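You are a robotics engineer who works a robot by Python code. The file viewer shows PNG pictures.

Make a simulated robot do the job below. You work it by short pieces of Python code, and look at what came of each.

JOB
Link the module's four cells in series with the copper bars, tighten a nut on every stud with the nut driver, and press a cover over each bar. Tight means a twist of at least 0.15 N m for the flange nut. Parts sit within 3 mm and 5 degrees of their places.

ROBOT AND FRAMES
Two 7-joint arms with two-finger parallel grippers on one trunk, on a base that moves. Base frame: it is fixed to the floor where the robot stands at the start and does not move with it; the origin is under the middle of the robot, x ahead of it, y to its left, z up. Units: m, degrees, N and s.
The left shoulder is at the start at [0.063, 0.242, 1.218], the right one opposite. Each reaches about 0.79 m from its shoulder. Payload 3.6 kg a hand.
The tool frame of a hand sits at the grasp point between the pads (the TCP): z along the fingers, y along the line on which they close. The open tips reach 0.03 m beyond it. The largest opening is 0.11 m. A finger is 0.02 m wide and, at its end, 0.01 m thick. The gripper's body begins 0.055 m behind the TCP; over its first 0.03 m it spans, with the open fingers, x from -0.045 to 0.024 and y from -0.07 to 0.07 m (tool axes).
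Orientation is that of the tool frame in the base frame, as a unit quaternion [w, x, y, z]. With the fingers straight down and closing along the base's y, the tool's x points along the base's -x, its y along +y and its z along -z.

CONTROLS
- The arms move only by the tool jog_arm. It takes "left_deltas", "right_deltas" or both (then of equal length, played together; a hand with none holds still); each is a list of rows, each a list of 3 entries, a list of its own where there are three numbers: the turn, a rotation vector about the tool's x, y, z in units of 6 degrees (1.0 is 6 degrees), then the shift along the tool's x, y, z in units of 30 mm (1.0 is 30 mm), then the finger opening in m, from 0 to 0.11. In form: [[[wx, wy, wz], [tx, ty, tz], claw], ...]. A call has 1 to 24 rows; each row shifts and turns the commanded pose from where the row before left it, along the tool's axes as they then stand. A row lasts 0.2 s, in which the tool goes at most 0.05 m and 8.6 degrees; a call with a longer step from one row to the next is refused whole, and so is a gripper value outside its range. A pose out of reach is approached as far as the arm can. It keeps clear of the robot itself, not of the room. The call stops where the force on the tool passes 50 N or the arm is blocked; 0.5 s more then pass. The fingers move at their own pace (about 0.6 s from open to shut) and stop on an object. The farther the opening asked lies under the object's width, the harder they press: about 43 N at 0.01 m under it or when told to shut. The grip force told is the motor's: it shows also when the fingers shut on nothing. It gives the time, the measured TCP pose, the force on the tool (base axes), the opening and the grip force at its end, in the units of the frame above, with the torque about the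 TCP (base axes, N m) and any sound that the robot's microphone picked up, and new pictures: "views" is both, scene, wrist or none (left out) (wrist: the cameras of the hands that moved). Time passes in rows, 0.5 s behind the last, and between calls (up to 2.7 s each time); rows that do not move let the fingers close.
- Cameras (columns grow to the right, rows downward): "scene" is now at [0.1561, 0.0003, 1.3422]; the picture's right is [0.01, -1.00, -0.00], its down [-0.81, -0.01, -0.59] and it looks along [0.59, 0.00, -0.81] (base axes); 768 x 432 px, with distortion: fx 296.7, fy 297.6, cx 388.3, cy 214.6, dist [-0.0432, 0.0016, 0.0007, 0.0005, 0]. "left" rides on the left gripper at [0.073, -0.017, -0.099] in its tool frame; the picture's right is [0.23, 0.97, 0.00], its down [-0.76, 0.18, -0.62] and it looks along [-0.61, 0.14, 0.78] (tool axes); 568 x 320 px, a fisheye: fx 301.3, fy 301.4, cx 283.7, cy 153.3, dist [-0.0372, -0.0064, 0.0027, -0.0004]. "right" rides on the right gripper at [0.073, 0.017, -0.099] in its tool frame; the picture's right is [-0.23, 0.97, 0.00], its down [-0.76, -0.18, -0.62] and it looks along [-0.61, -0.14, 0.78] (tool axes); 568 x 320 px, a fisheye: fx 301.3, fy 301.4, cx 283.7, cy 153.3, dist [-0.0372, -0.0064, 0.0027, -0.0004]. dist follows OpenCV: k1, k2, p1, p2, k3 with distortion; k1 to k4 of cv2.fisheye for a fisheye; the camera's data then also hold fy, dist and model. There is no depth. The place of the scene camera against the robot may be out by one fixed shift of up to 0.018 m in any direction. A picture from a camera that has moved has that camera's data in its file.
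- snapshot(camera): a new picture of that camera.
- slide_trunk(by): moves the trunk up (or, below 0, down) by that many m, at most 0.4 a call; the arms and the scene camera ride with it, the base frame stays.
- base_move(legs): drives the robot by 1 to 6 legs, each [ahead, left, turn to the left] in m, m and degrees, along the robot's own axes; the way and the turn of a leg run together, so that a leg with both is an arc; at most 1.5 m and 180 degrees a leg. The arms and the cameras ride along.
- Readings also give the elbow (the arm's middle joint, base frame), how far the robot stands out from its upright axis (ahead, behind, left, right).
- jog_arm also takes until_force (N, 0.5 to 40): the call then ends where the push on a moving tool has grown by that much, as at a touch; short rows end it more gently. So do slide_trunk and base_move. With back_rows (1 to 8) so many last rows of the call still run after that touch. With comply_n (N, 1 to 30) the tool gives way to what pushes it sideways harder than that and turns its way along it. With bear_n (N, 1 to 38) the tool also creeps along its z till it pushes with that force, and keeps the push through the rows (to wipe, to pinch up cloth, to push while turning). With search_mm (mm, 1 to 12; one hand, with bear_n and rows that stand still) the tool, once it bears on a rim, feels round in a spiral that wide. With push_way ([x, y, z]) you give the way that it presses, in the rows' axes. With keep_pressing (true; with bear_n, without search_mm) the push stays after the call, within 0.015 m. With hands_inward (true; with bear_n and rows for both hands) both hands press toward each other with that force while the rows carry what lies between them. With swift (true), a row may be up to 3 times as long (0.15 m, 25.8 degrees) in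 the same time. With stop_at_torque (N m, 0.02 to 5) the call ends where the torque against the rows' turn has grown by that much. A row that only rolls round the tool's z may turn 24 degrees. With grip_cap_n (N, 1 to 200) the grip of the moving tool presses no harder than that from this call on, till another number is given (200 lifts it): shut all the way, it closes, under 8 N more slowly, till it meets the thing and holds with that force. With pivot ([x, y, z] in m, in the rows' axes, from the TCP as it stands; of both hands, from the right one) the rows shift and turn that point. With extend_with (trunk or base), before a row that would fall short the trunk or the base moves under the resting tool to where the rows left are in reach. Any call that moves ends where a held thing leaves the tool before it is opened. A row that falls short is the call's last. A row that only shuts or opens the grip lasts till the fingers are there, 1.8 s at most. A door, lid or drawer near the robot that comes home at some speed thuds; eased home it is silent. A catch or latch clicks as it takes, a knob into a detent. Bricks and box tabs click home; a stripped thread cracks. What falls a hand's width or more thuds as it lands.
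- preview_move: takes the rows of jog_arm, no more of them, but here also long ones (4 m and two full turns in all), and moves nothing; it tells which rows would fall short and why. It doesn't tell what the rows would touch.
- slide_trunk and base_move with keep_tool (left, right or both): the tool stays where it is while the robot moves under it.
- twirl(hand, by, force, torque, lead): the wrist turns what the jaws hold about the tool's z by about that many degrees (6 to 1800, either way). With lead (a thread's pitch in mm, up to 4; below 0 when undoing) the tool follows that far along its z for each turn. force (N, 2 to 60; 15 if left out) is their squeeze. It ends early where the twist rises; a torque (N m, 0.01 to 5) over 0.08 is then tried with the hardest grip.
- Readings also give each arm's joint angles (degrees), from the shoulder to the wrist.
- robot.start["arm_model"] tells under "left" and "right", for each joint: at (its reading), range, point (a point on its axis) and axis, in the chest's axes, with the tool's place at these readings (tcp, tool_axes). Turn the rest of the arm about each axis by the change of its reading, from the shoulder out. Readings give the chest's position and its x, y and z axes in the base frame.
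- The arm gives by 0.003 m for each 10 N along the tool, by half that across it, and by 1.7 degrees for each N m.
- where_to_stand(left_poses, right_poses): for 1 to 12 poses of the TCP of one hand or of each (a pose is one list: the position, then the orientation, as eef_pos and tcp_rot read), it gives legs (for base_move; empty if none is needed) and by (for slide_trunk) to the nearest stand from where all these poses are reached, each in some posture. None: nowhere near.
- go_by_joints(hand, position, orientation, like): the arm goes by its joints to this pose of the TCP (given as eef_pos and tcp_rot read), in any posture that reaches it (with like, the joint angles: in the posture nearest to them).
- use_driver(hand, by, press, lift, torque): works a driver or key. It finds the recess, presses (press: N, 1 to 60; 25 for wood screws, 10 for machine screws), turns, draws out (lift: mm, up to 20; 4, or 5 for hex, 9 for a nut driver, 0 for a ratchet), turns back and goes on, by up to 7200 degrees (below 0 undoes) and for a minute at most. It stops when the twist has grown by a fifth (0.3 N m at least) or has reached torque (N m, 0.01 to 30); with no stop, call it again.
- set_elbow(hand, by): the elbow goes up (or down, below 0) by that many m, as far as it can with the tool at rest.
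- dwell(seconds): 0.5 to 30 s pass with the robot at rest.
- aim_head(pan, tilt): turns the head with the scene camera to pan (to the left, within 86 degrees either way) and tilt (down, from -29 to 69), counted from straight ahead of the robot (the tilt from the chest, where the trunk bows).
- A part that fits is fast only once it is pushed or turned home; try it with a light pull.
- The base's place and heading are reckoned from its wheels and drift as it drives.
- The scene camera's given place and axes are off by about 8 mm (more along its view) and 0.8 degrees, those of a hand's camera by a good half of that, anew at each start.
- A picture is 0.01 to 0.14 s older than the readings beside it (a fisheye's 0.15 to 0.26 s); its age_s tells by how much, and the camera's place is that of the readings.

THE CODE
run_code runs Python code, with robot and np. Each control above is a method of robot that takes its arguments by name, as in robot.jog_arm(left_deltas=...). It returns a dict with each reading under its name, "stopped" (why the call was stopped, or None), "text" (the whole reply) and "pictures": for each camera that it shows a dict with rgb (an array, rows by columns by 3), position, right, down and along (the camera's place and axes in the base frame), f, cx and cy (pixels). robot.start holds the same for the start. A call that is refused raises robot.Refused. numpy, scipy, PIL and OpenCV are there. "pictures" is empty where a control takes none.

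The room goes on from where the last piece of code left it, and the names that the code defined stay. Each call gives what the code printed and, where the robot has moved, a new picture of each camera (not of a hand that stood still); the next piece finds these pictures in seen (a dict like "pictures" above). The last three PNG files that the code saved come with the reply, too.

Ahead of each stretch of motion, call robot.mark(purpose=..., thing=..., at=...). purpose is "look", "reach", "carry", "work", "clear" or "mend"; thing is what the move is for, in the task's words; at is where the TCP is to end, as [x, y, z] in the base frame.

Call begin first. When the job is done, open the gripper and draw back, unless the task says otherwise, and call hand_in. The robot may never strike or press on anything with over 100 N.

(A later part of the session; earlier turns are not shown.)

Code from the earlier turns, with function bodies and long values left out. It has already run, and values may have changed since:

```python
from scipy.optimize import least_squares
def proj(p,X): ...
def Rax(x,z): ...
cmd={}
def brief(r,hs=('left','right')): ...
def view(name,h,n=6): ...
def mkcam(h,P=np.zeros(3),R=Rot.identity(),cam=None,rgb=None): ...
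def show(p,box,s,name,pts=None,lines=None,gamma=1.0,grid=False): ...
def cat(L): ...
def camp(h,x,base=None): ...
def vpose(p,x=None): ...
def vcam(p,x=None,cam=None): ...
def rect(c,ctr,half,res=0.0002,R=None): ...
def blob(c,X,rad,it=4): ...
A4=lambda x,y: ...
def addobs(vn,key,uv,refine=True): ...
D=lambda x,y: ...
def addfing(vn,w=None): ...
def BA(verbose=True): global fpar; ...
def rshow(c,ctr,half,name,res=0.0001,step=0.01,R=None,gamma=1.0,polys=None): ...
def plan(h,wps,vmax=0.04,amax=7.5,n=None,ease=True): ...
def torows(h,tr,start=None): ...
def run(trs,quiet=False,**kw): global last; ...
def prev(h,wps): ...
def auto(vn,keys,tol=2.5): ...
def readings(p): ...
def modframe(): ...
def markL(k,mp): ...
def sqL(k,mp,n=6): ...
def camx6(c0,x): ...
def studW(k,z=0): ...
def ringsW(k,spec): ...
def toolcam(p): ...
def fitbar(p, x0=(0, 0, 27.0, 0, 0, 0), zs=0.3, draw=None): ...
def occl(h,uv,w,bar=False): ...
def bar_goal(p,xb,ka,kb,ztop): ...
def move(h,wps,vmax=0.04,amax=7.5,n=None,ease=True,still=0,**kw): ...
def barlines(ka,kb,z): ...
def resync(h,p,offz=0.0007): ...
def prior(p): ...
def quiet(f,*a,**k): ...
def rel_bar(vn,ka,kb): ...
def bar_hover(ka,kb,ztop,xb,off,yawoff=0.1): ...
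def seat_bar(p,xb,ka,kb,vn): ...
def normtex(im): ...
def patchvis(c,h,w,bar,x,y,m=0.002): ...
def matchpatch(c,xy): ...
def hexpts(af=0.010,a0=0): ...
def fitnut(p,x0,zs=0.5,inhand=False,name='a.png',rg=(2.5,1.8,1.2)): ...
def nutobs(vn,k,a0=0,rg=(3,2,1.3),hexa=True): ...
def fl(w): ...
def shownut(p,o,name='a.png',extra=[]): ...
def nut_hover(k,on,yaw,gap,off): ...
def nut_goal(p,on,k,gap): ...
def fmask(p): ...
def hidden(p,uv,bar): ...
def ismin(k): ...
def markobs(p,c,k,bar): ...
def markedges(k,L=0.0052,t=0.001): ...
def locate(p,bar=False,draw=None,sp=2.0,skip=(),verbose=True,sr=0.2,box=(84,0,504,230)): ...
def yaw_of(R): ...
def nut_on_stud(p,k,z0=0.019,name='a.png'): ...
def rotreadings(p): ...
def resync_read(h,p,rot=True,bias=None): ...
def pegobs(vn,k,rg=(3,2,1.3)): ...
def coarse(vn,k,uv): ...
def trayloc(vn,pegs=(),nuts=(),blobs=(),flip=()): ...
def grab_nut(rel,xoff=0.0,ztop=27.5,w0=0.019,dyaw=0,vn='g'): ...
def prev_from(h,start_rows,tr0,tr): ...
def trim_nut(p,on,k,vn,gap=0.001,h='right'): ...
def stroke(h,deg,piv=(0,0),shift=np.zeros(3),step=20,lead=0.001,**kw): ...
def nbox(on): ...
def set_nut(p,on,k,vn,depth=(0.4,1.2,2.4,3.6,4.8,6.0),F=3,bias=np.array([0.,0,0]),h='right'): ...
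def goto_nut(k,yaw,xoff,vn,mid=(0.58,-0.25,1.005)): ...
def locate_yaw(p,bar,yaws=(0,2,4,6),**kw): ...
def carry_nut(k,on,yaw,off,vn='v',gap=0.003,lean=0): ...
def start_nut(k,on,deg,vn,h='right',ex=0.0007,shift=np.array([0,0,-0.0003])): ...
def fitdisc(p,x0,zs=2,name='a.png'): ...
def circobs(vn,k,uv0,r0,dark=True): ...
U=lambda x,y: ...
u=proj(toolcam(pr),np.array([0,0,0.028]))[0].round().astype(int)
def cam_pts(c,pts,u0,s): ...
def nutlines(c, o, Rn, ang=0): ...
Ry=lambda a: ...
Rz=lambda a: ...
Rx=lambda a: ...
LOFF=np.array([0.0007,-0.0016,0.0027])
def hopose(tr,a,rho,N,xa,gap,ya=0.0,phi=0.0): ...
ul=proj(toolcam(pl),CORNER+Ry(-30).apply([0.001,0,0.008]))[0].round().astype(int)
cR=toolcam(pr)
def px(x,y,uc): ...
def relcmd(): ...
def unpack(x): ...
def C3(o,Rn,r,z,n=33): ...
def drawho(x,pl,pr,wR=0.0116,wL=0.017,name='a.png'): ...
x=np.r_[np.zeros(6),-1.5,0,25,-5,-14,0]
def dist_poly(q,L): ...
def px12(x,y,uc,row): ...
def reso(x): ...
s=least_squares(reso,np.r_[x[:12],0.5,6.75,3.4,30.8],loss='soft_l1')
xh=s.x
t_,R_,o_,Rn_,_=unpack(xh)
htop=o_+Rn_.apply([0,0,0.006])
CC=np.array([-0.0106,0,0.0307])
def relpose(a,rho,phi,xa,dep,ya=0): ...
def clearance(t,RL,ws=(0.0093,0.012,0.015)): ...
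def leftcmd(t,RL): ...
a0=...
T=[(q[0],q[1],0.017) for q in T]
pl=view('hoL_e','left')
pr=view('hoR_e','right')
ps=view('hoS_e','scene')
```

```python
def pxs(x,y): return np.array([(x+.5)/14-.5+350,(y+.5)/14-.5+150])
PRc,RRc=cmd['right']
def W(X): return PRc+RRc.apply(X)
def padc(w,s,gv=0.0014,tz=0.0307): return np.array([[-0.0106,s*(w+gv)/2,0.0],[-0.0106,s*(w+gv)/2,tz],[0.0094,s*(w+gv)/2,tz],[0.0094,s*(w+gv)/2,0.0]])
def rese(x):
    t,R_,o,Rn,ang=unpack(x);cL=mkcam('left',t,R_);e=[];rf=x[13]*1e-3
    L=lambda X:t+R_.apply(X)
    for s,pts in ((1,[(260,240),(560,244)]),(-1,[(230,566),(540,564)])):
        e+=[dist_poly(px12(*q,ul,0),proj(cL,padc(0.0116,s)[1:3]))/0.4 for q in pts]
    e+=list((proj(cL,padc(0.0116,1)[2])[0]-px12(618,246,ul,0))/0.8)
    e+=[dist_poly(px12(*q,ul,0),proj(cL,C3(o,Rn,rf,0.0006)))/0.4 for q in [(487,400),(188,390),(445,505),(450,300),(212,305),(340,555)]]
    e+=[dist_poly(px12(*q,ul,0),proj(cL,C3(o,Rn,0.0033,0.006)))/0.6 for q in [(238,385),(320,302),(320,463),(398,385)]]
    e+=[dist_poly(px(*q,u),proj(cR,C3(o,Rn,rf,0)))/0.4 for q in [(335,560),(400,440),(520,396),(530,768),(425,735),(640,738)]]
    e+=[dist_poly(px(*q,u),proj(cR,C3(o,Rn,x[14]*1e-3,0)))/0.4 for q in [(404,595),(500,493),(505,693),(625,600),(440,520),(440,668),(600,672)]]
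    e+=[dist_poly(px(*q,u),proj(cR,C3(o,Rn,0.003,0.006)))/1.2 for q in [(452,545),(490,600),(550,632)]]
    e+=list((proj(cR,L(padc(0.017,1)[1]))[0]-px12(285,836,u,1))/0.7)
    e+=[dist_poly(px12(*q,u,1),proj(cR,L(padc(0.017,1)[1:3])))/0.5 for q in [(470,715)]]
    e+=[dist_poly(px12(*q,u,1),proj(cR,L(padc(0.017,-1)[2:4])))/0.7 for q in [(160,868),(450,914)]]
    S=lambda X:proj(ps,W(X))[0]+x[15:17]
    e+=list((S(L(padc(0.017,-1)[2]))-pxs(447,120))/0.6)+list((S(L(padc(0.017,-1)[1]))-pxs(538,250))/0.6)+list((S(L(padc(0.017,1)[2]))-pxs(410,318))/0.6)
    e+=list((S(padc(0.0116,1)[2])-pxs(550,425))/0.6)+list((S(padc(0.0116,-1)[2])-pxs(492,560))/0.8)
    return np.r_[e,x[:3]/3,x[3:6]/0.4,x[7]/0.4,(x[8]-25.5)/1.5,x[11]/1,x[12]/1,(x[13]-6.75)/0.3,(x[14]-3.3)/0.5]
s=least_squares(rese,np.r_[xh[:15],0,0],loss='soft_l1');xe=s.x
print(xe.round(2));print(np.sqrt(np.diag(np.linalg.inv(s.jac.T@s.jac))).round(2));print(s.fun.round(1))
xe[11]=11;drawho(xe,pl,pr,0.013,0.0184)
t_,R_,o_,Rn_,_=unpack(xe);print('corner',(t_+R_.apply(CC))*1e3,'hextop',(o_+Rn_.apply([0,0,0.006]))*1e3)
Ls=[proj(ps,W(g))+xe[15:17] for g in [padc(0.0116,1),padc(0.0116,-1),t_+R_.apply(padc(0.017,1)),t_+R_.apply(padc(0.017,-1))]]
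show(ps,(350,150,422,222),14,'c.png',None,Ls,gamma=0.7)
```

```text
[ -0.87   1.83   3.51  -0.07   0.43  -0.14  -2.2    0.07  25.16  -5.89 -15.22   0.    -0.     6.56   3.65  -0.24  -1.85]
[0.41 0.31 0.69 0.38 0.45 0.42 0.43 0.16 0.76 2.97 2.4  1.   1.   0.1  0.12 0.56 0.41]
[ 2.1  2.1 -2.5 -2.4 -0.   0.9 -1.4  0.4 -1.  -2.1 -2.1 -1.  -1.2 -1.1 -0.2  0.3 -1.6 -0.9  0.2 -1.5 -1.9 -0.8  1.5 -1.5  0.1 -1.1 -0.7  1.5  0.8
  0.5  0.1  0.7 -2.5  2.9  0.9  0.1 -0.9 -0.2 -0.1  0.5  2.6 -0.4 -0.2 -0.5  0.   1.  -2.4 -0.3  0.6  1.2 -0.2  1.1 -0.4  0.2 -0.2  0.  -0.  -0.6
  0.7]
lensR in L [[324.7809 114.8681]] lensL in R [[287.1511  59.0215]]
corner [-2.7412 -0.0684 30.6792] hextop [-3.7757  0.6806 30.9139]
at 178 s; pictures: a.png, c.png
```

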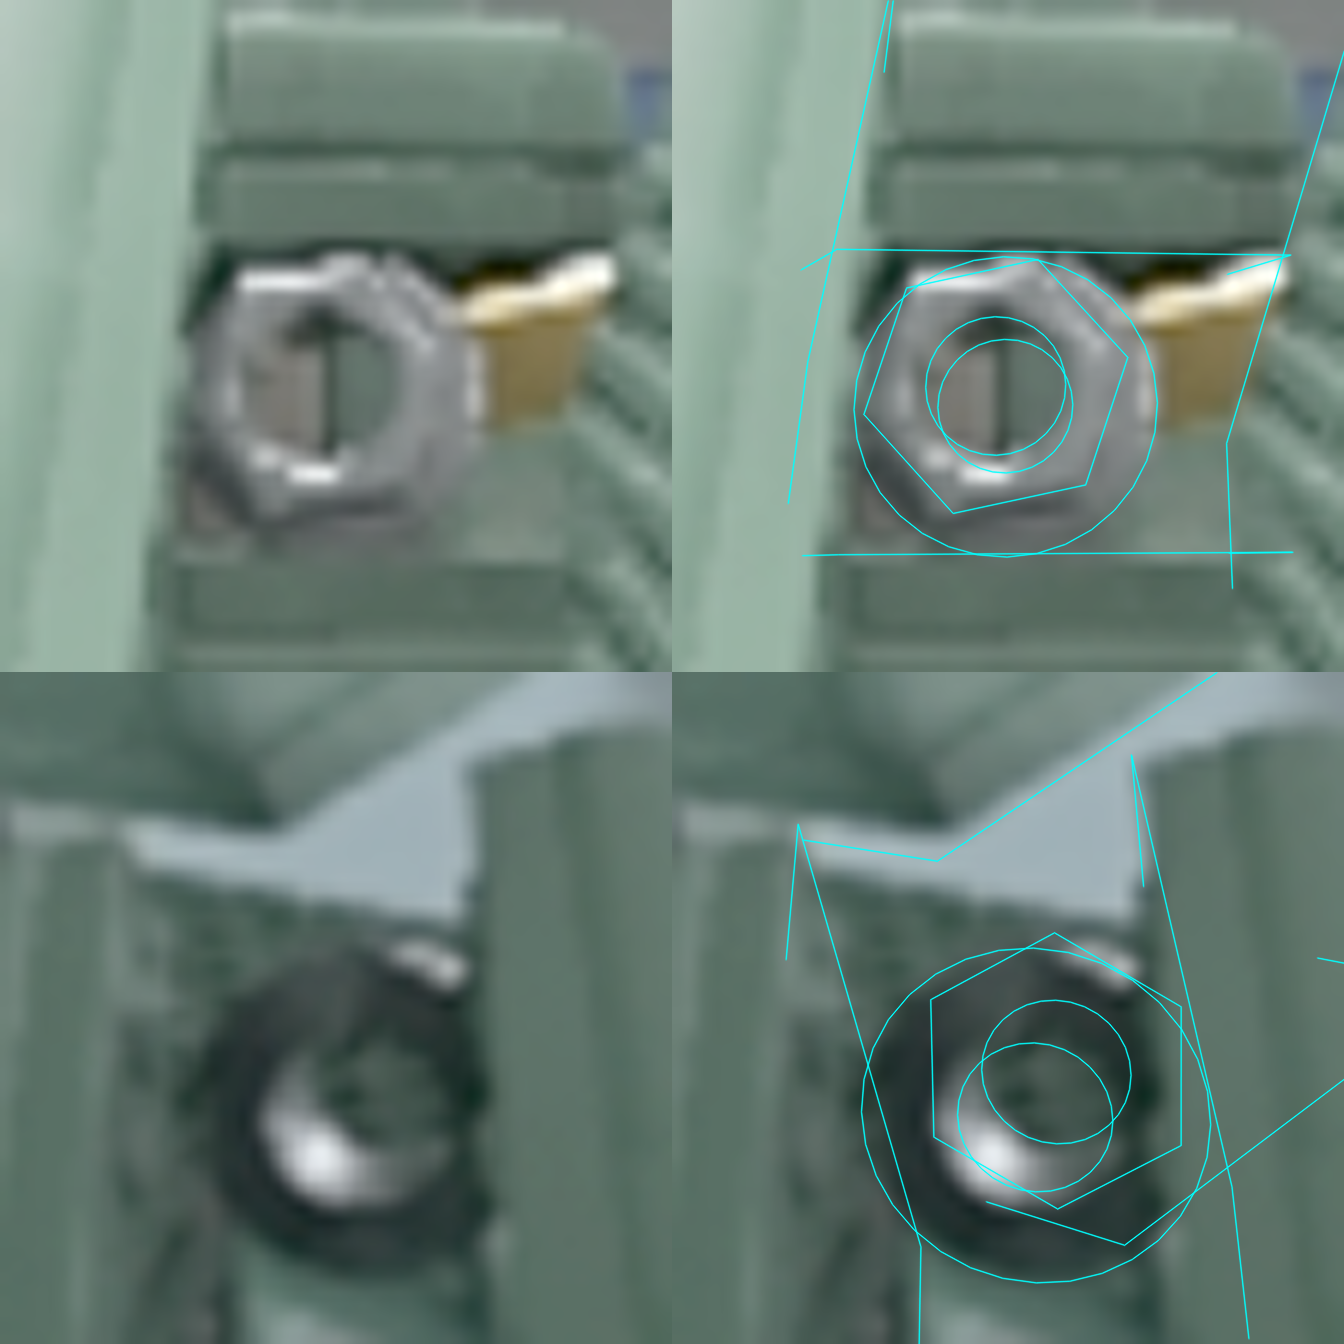

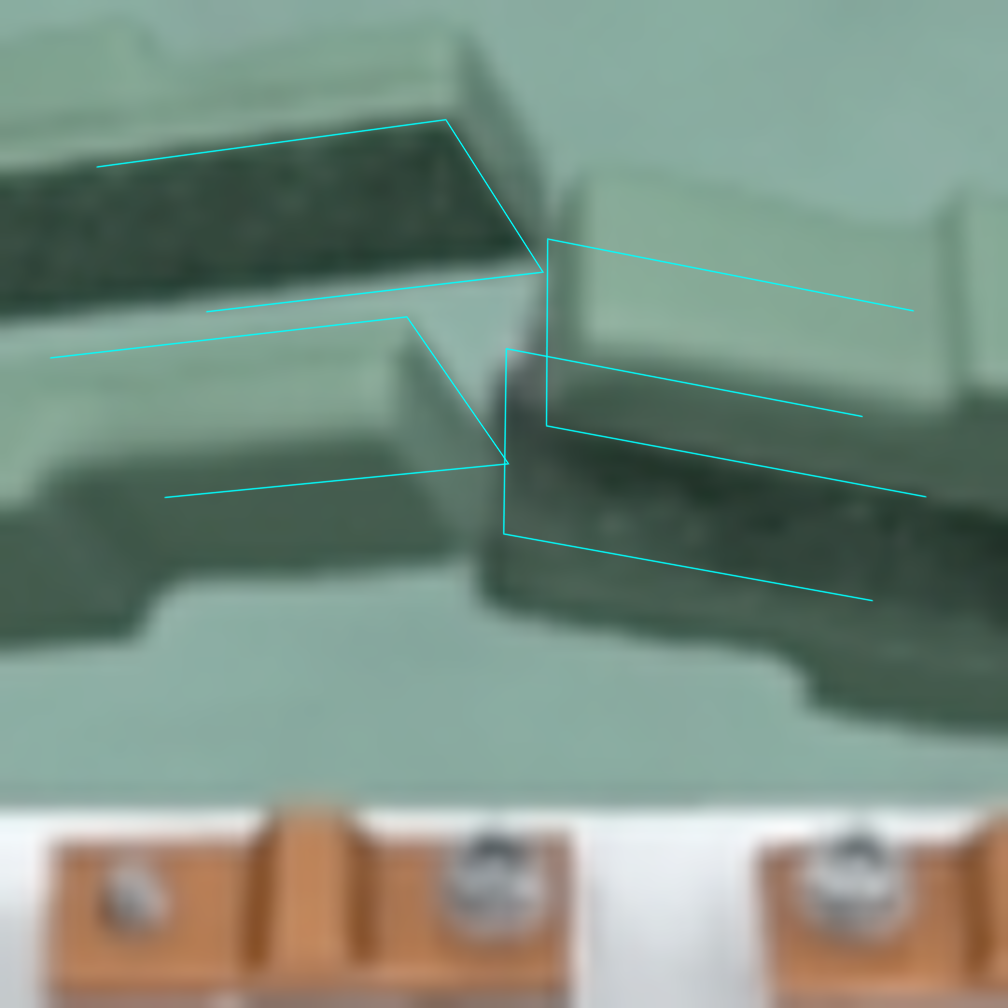

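```python
P,R=cmd['left'];RRc=cmd['right'][1]
T=[(P+RRc.apply(np.array(d)*1e-3),R,0.017) for d in ([-0.5,-0.9,-1.6],[-0.5,-1.0,-3.0],[-0.4,-1.0,-4.2],[-0.4,-1.0,-4.2],[-0.4,-1.0,-4.2])]
robot.mark(purpose="mend",thing="flange nut",at=list(T[-1][0]))
r=run({'left':T},until_force=2.5)
pl=view('hoL_f','left');pr=view('hoR_f','right');ps=view('hoS_f','scene')
tp0,Rp0=relcmd();drawho(xe,pl,pr,0.0138,0.0192)
t_,R_,o_,Rn_,_=unpack(xe);print('corner',(t_+R_.apply(CC))*1e3)
Ls=[proj(ps,W(g))+xe[15:17] for g in [padc(0.0116,1),padc(0.0116,-1),t_+R_.apply(padc(0.017,1)),t_+R_.apply(padc(0.017,-1))]]
show(ps,(350,150,422,222),14,'c.png',None,Ls,gamma=0.7)
```

```text
t 179.4 stopped None
left [ 0.5878 -0.0739  1.0972] | meas-cmd [-0.   1.7 -0.2] mm [0.  0.5 0.3] deg F [0.6, 0.0, -0.4] M [-0.01, 0.03, -0.01] w 0.0172 gf 0.0 q [37.1, 34.2, -46.0, 105.5, -43.6, 61.6, -117.5]
   left_mean force : [0.01, 0.28, 0.0]
   right_mean force : [-0.27, -0.29, 0.02]
   left joints allow a turn about the tool's z of : [60.0, -360.0]
lensR in L [[326.6725 113.5511]] lensL in R [[286.2651  61.1392]]
corner [-3.1412 -1.0684 26.4792]
at 179 s; pictures: scene, left, a.png, c.png
```

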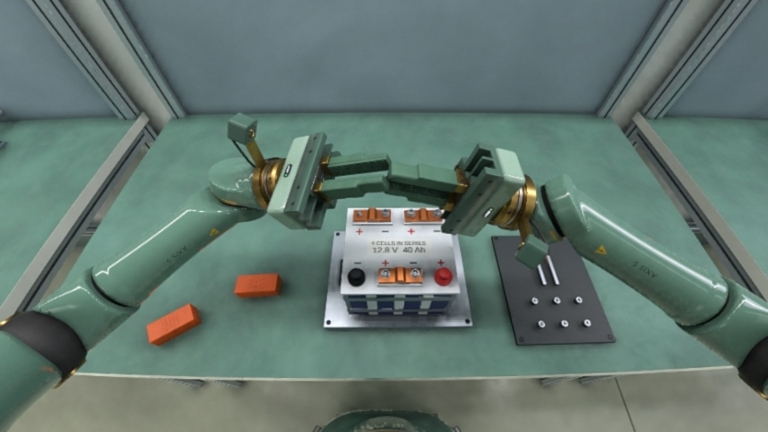

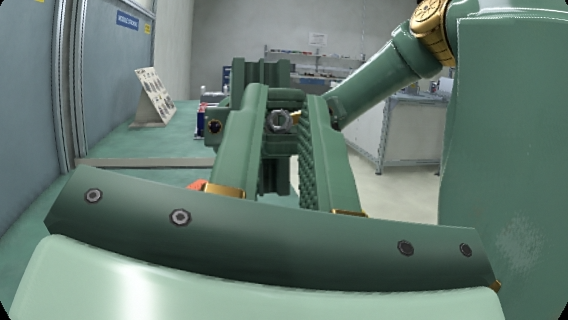

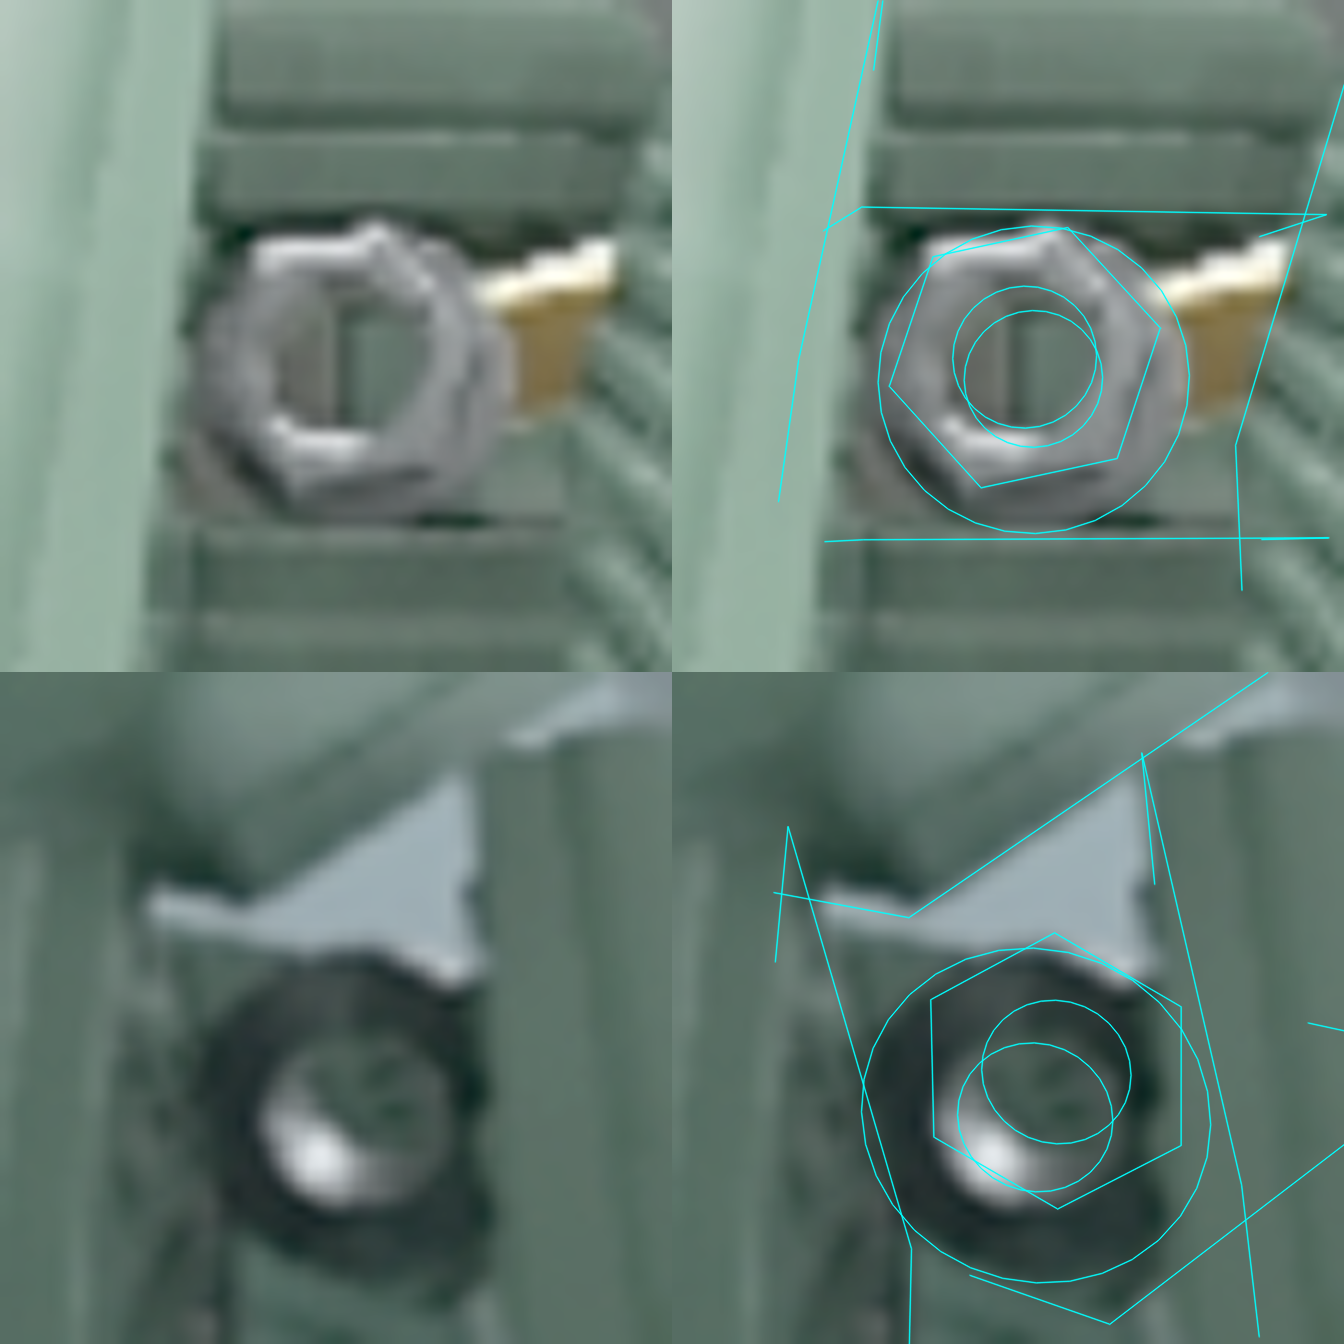

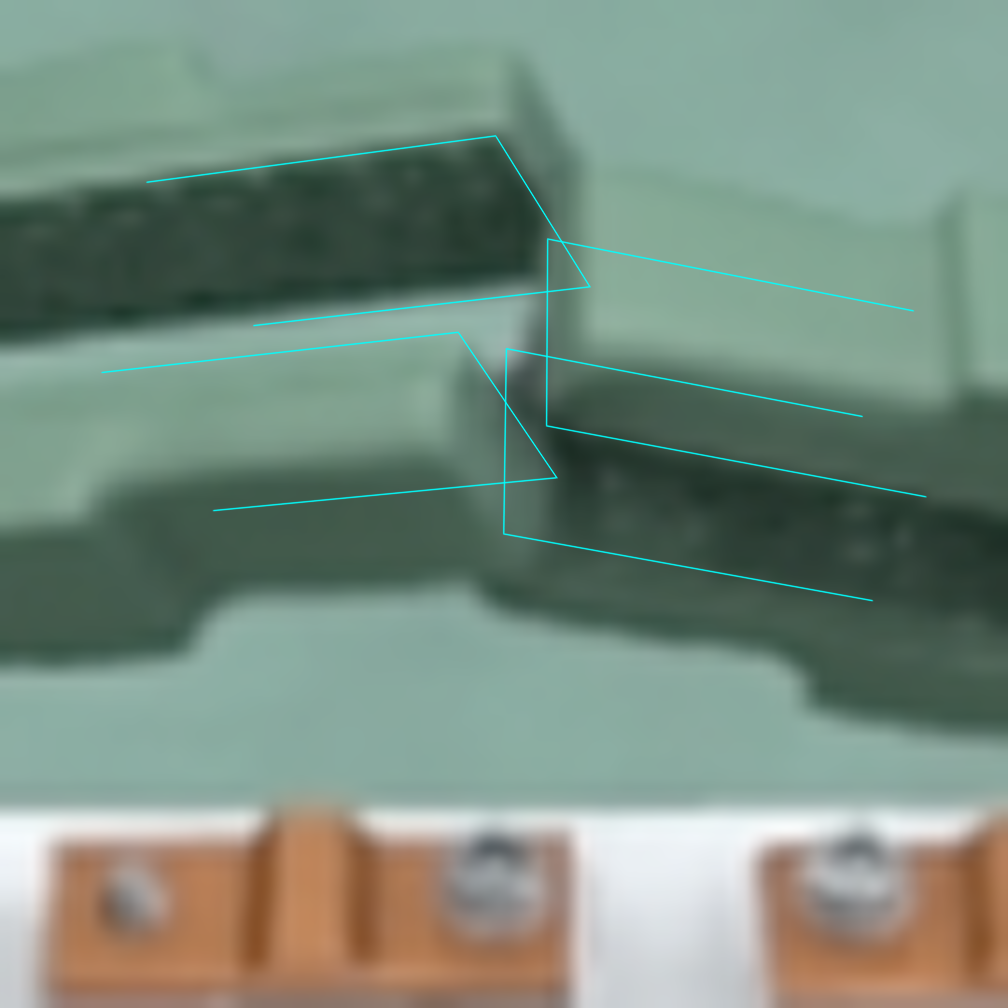

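```python
P,R=cmd['left']
robot.mark(purpose="reach",thing="flange nut",at=list(P))
r=run({'left':[(P,R,0.0125),(P,R,0.004),(P,R,0.004)]})
brief(r,['right'])
pl=view('hoL_g','left');pr=view('hoR_g','right');ps=view('hoS_g','scene')
drawho(xe,pl,pr,0.0138,r['left_grip_width']+0.0022)
show(ps,(350,150,422,222),14,'c.png',gamma=0.7)
```

```text
t 180.8 stopped None
left [ 0.59   -0.073   1.0973] | meas-cmd [ 2.2  2.6 -0.1] mm [0.1 0.3 0.4] deg F [6.2, 0.5, 1.7] M [-0.03, 0.06, 0.15] w 0.007 gf 9.6 q [37.3, 34.0, -45.9, 105.2, -43.6, 61.7, -117.6]
   left_mean force : [3.37, -0.02, 0.82]
   right_mean force : [-3.66, -0.03, -0.65]
   left joints allow a turn about the tool's z of : [60.0, -360.0]
t 180.8 stopped None
right [ 0.578  -0.1298  1.0923] | meas-cmd [-2.  -0.8 -0.2] mm [-0.3  0.2  0.3] deg F [-6.1, 0.5, -1.3] M [-0.11, -0.12, 0.2] w 0.0118 gf 22.8 q [36.6, 42.5, -50.7, 117.0, 162.3, -39.7, 5.8]
   left_mean force : [3.37, -0.02, 0.82]
   right_mean force : [-3.66, -0.03, -0.65]
   left joints allow a turn about the tool's z of : [60.0, -360.0]
lensR in L [[326.6725 113.5511]] lensL in R [[286.2651  61.1392]]
at 181 s; pictures: scene, left, a.png, c.png
```

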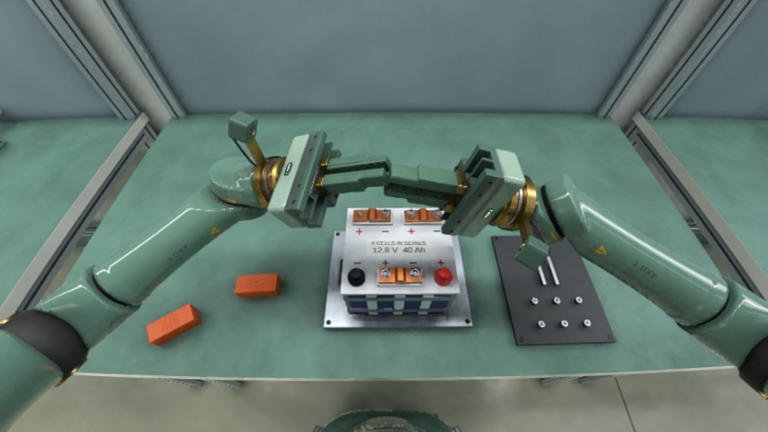

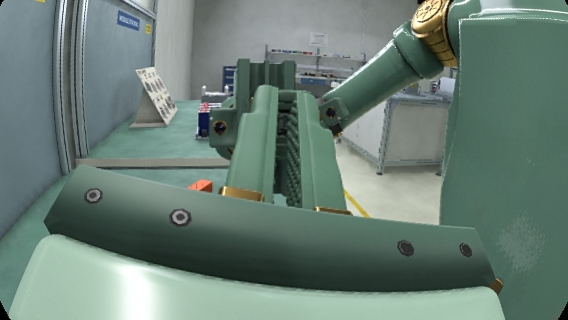

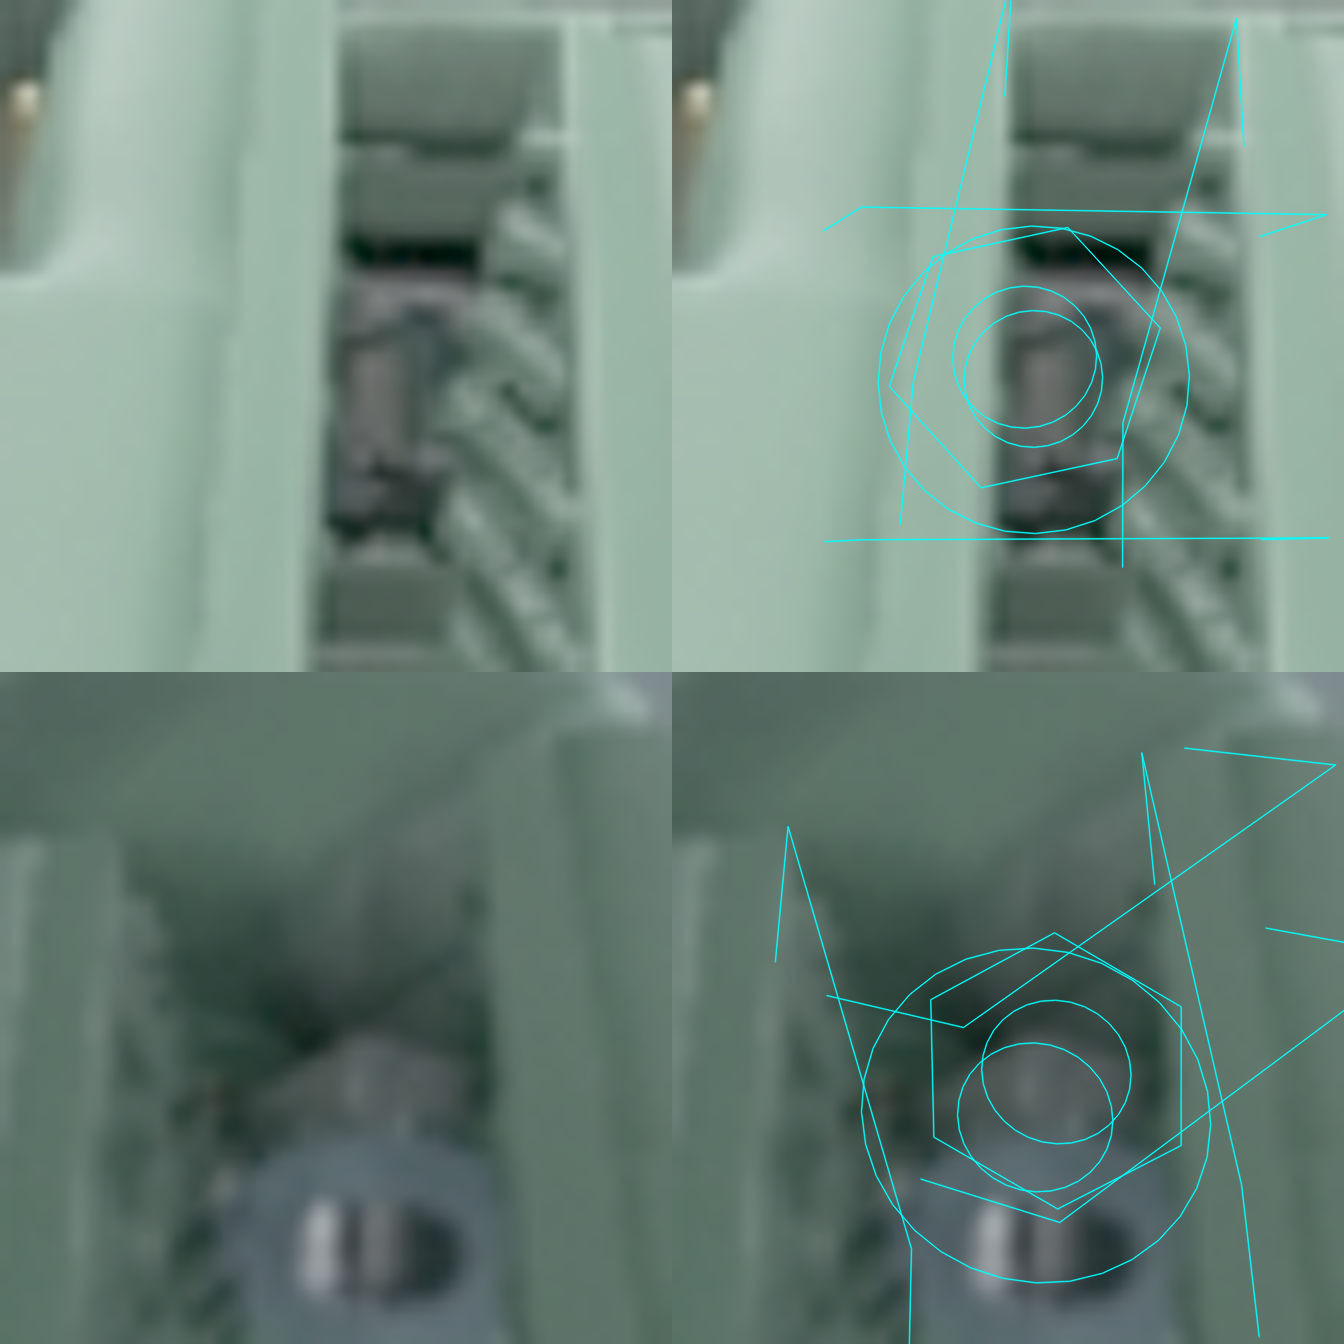

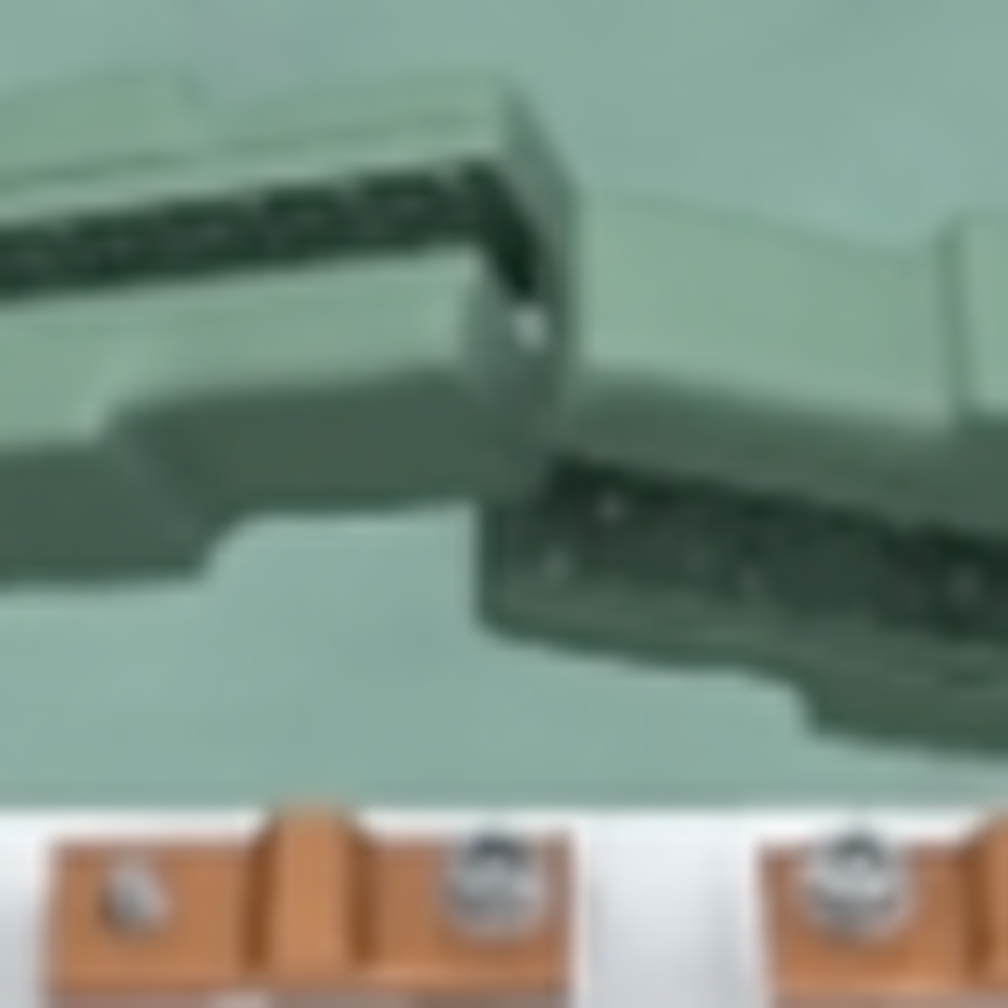

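```python
pl=view('hoL_h','left',8);pr=view('hoR_h','right',8)
show(pl,(ul[0]-35,ul[1]-35,ul[0]+35,ul[1]+35),14,'a.png',gamma=0.55)
show(pr,(u[0]-35,u[1]-22,u[0]+35,u[1]+48),14,'b.png',gamma=0.5)
```

```text
at 181 s; pictures: a.png, b.png
```

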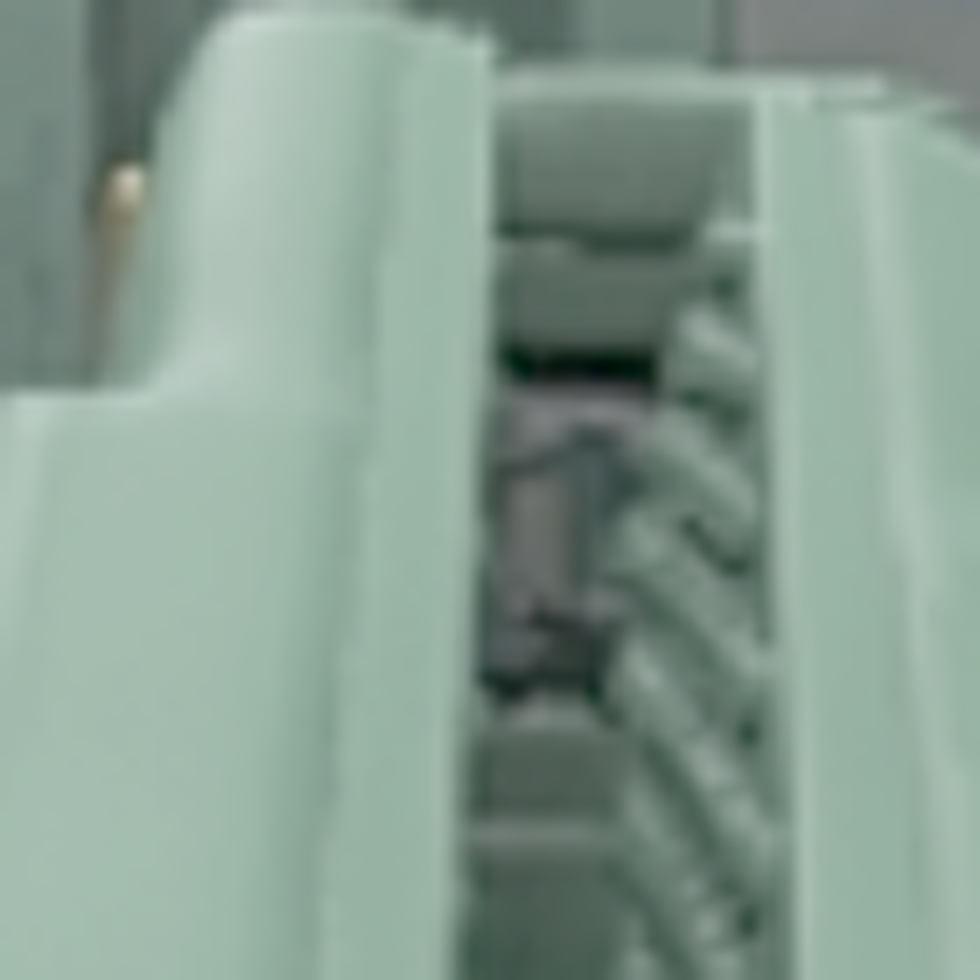

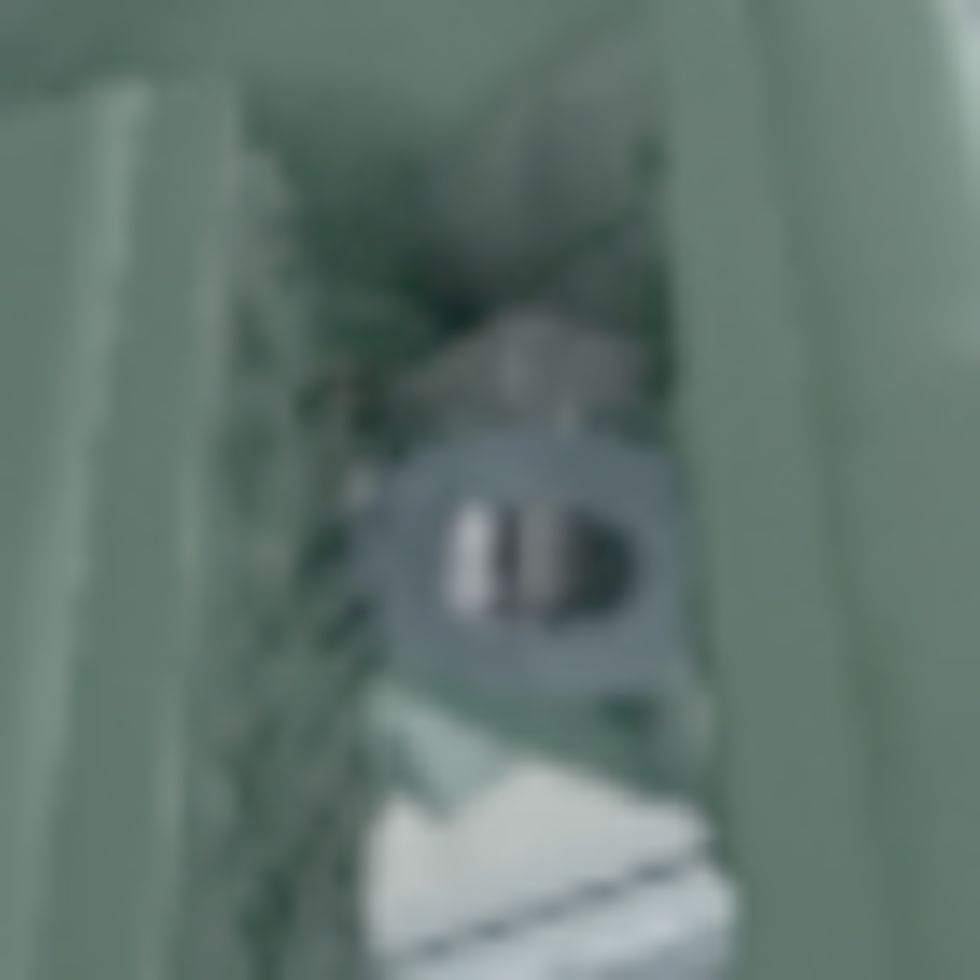

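```python
P,R=cmd['left'];RRc=cmd['right'][1]
T=[(P,R,0.017),(P+RRc.apply([0,0,0.002]),R,0.02),(P+RRc.apply([0,0,0.012]),R,0.026)]+[(P+RRc.apply([0,0,0.022]),R,0.03)]*3
robot.mark(purpose="clear",thing="flange nut",at=list(T[-1][0]))
r=run({'left':T});brief(r,['right'])
pl=view('hoL_i','left',8);pr=view('hoR_i','right',8)
show(pl,(ul[0]-35,ul[1]-35,ul[0]+35,ul[1]+35),14,'a.png',gamma=0.55)
show(pr,(u[0]-35,u[1]-22,u[0]+35,u[1]+48),14,'b.png',gamma=0.5)
```

```text
t 183.3 stopped None
left [ 0.5872 -0.0531  1.1023] | meas-cmd [-0.6  1.2 -0.8] mm [0.3 0.4 0.3] deg F [-0.6, 1.1, 0.2] M [0.0, -0.01, 0.0] w 0.0304 gf 0.1 q [36.3, 37.1, -44.0, 106.6, -42.7, 63.8, -117.6]
   left_mean force : [-0.26, 0.24, 0.25]
   right_mean force : [-0.14, 0.29, 0.12]
   left joints allow a turn about the tool's z of : [70.0, -360.0]
t 183.3 stopped None
right [ 0.5791 -0.1312  1.0927] | meas-cmd [-0.9 -2.2  0.2] mm [-0.   0.4 -0.2] deg F [-1.1, 0.3, -0.3] M [0.03, 0.01, -0.02] w 0.0118 gf 23.2 q [36.5, 42.4, -50.5, 116.9, 162.3, -39.1, 5.7]
   left_mean force : [-0.26, 0.24, 0.25]
   right_mean force : [-0.14, 0.29, 0.12]
   left joints allow a turn about the tool's z of : [70.0, -360.0]
at 183 s; pictures: scene, left, a.png, b.png
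```

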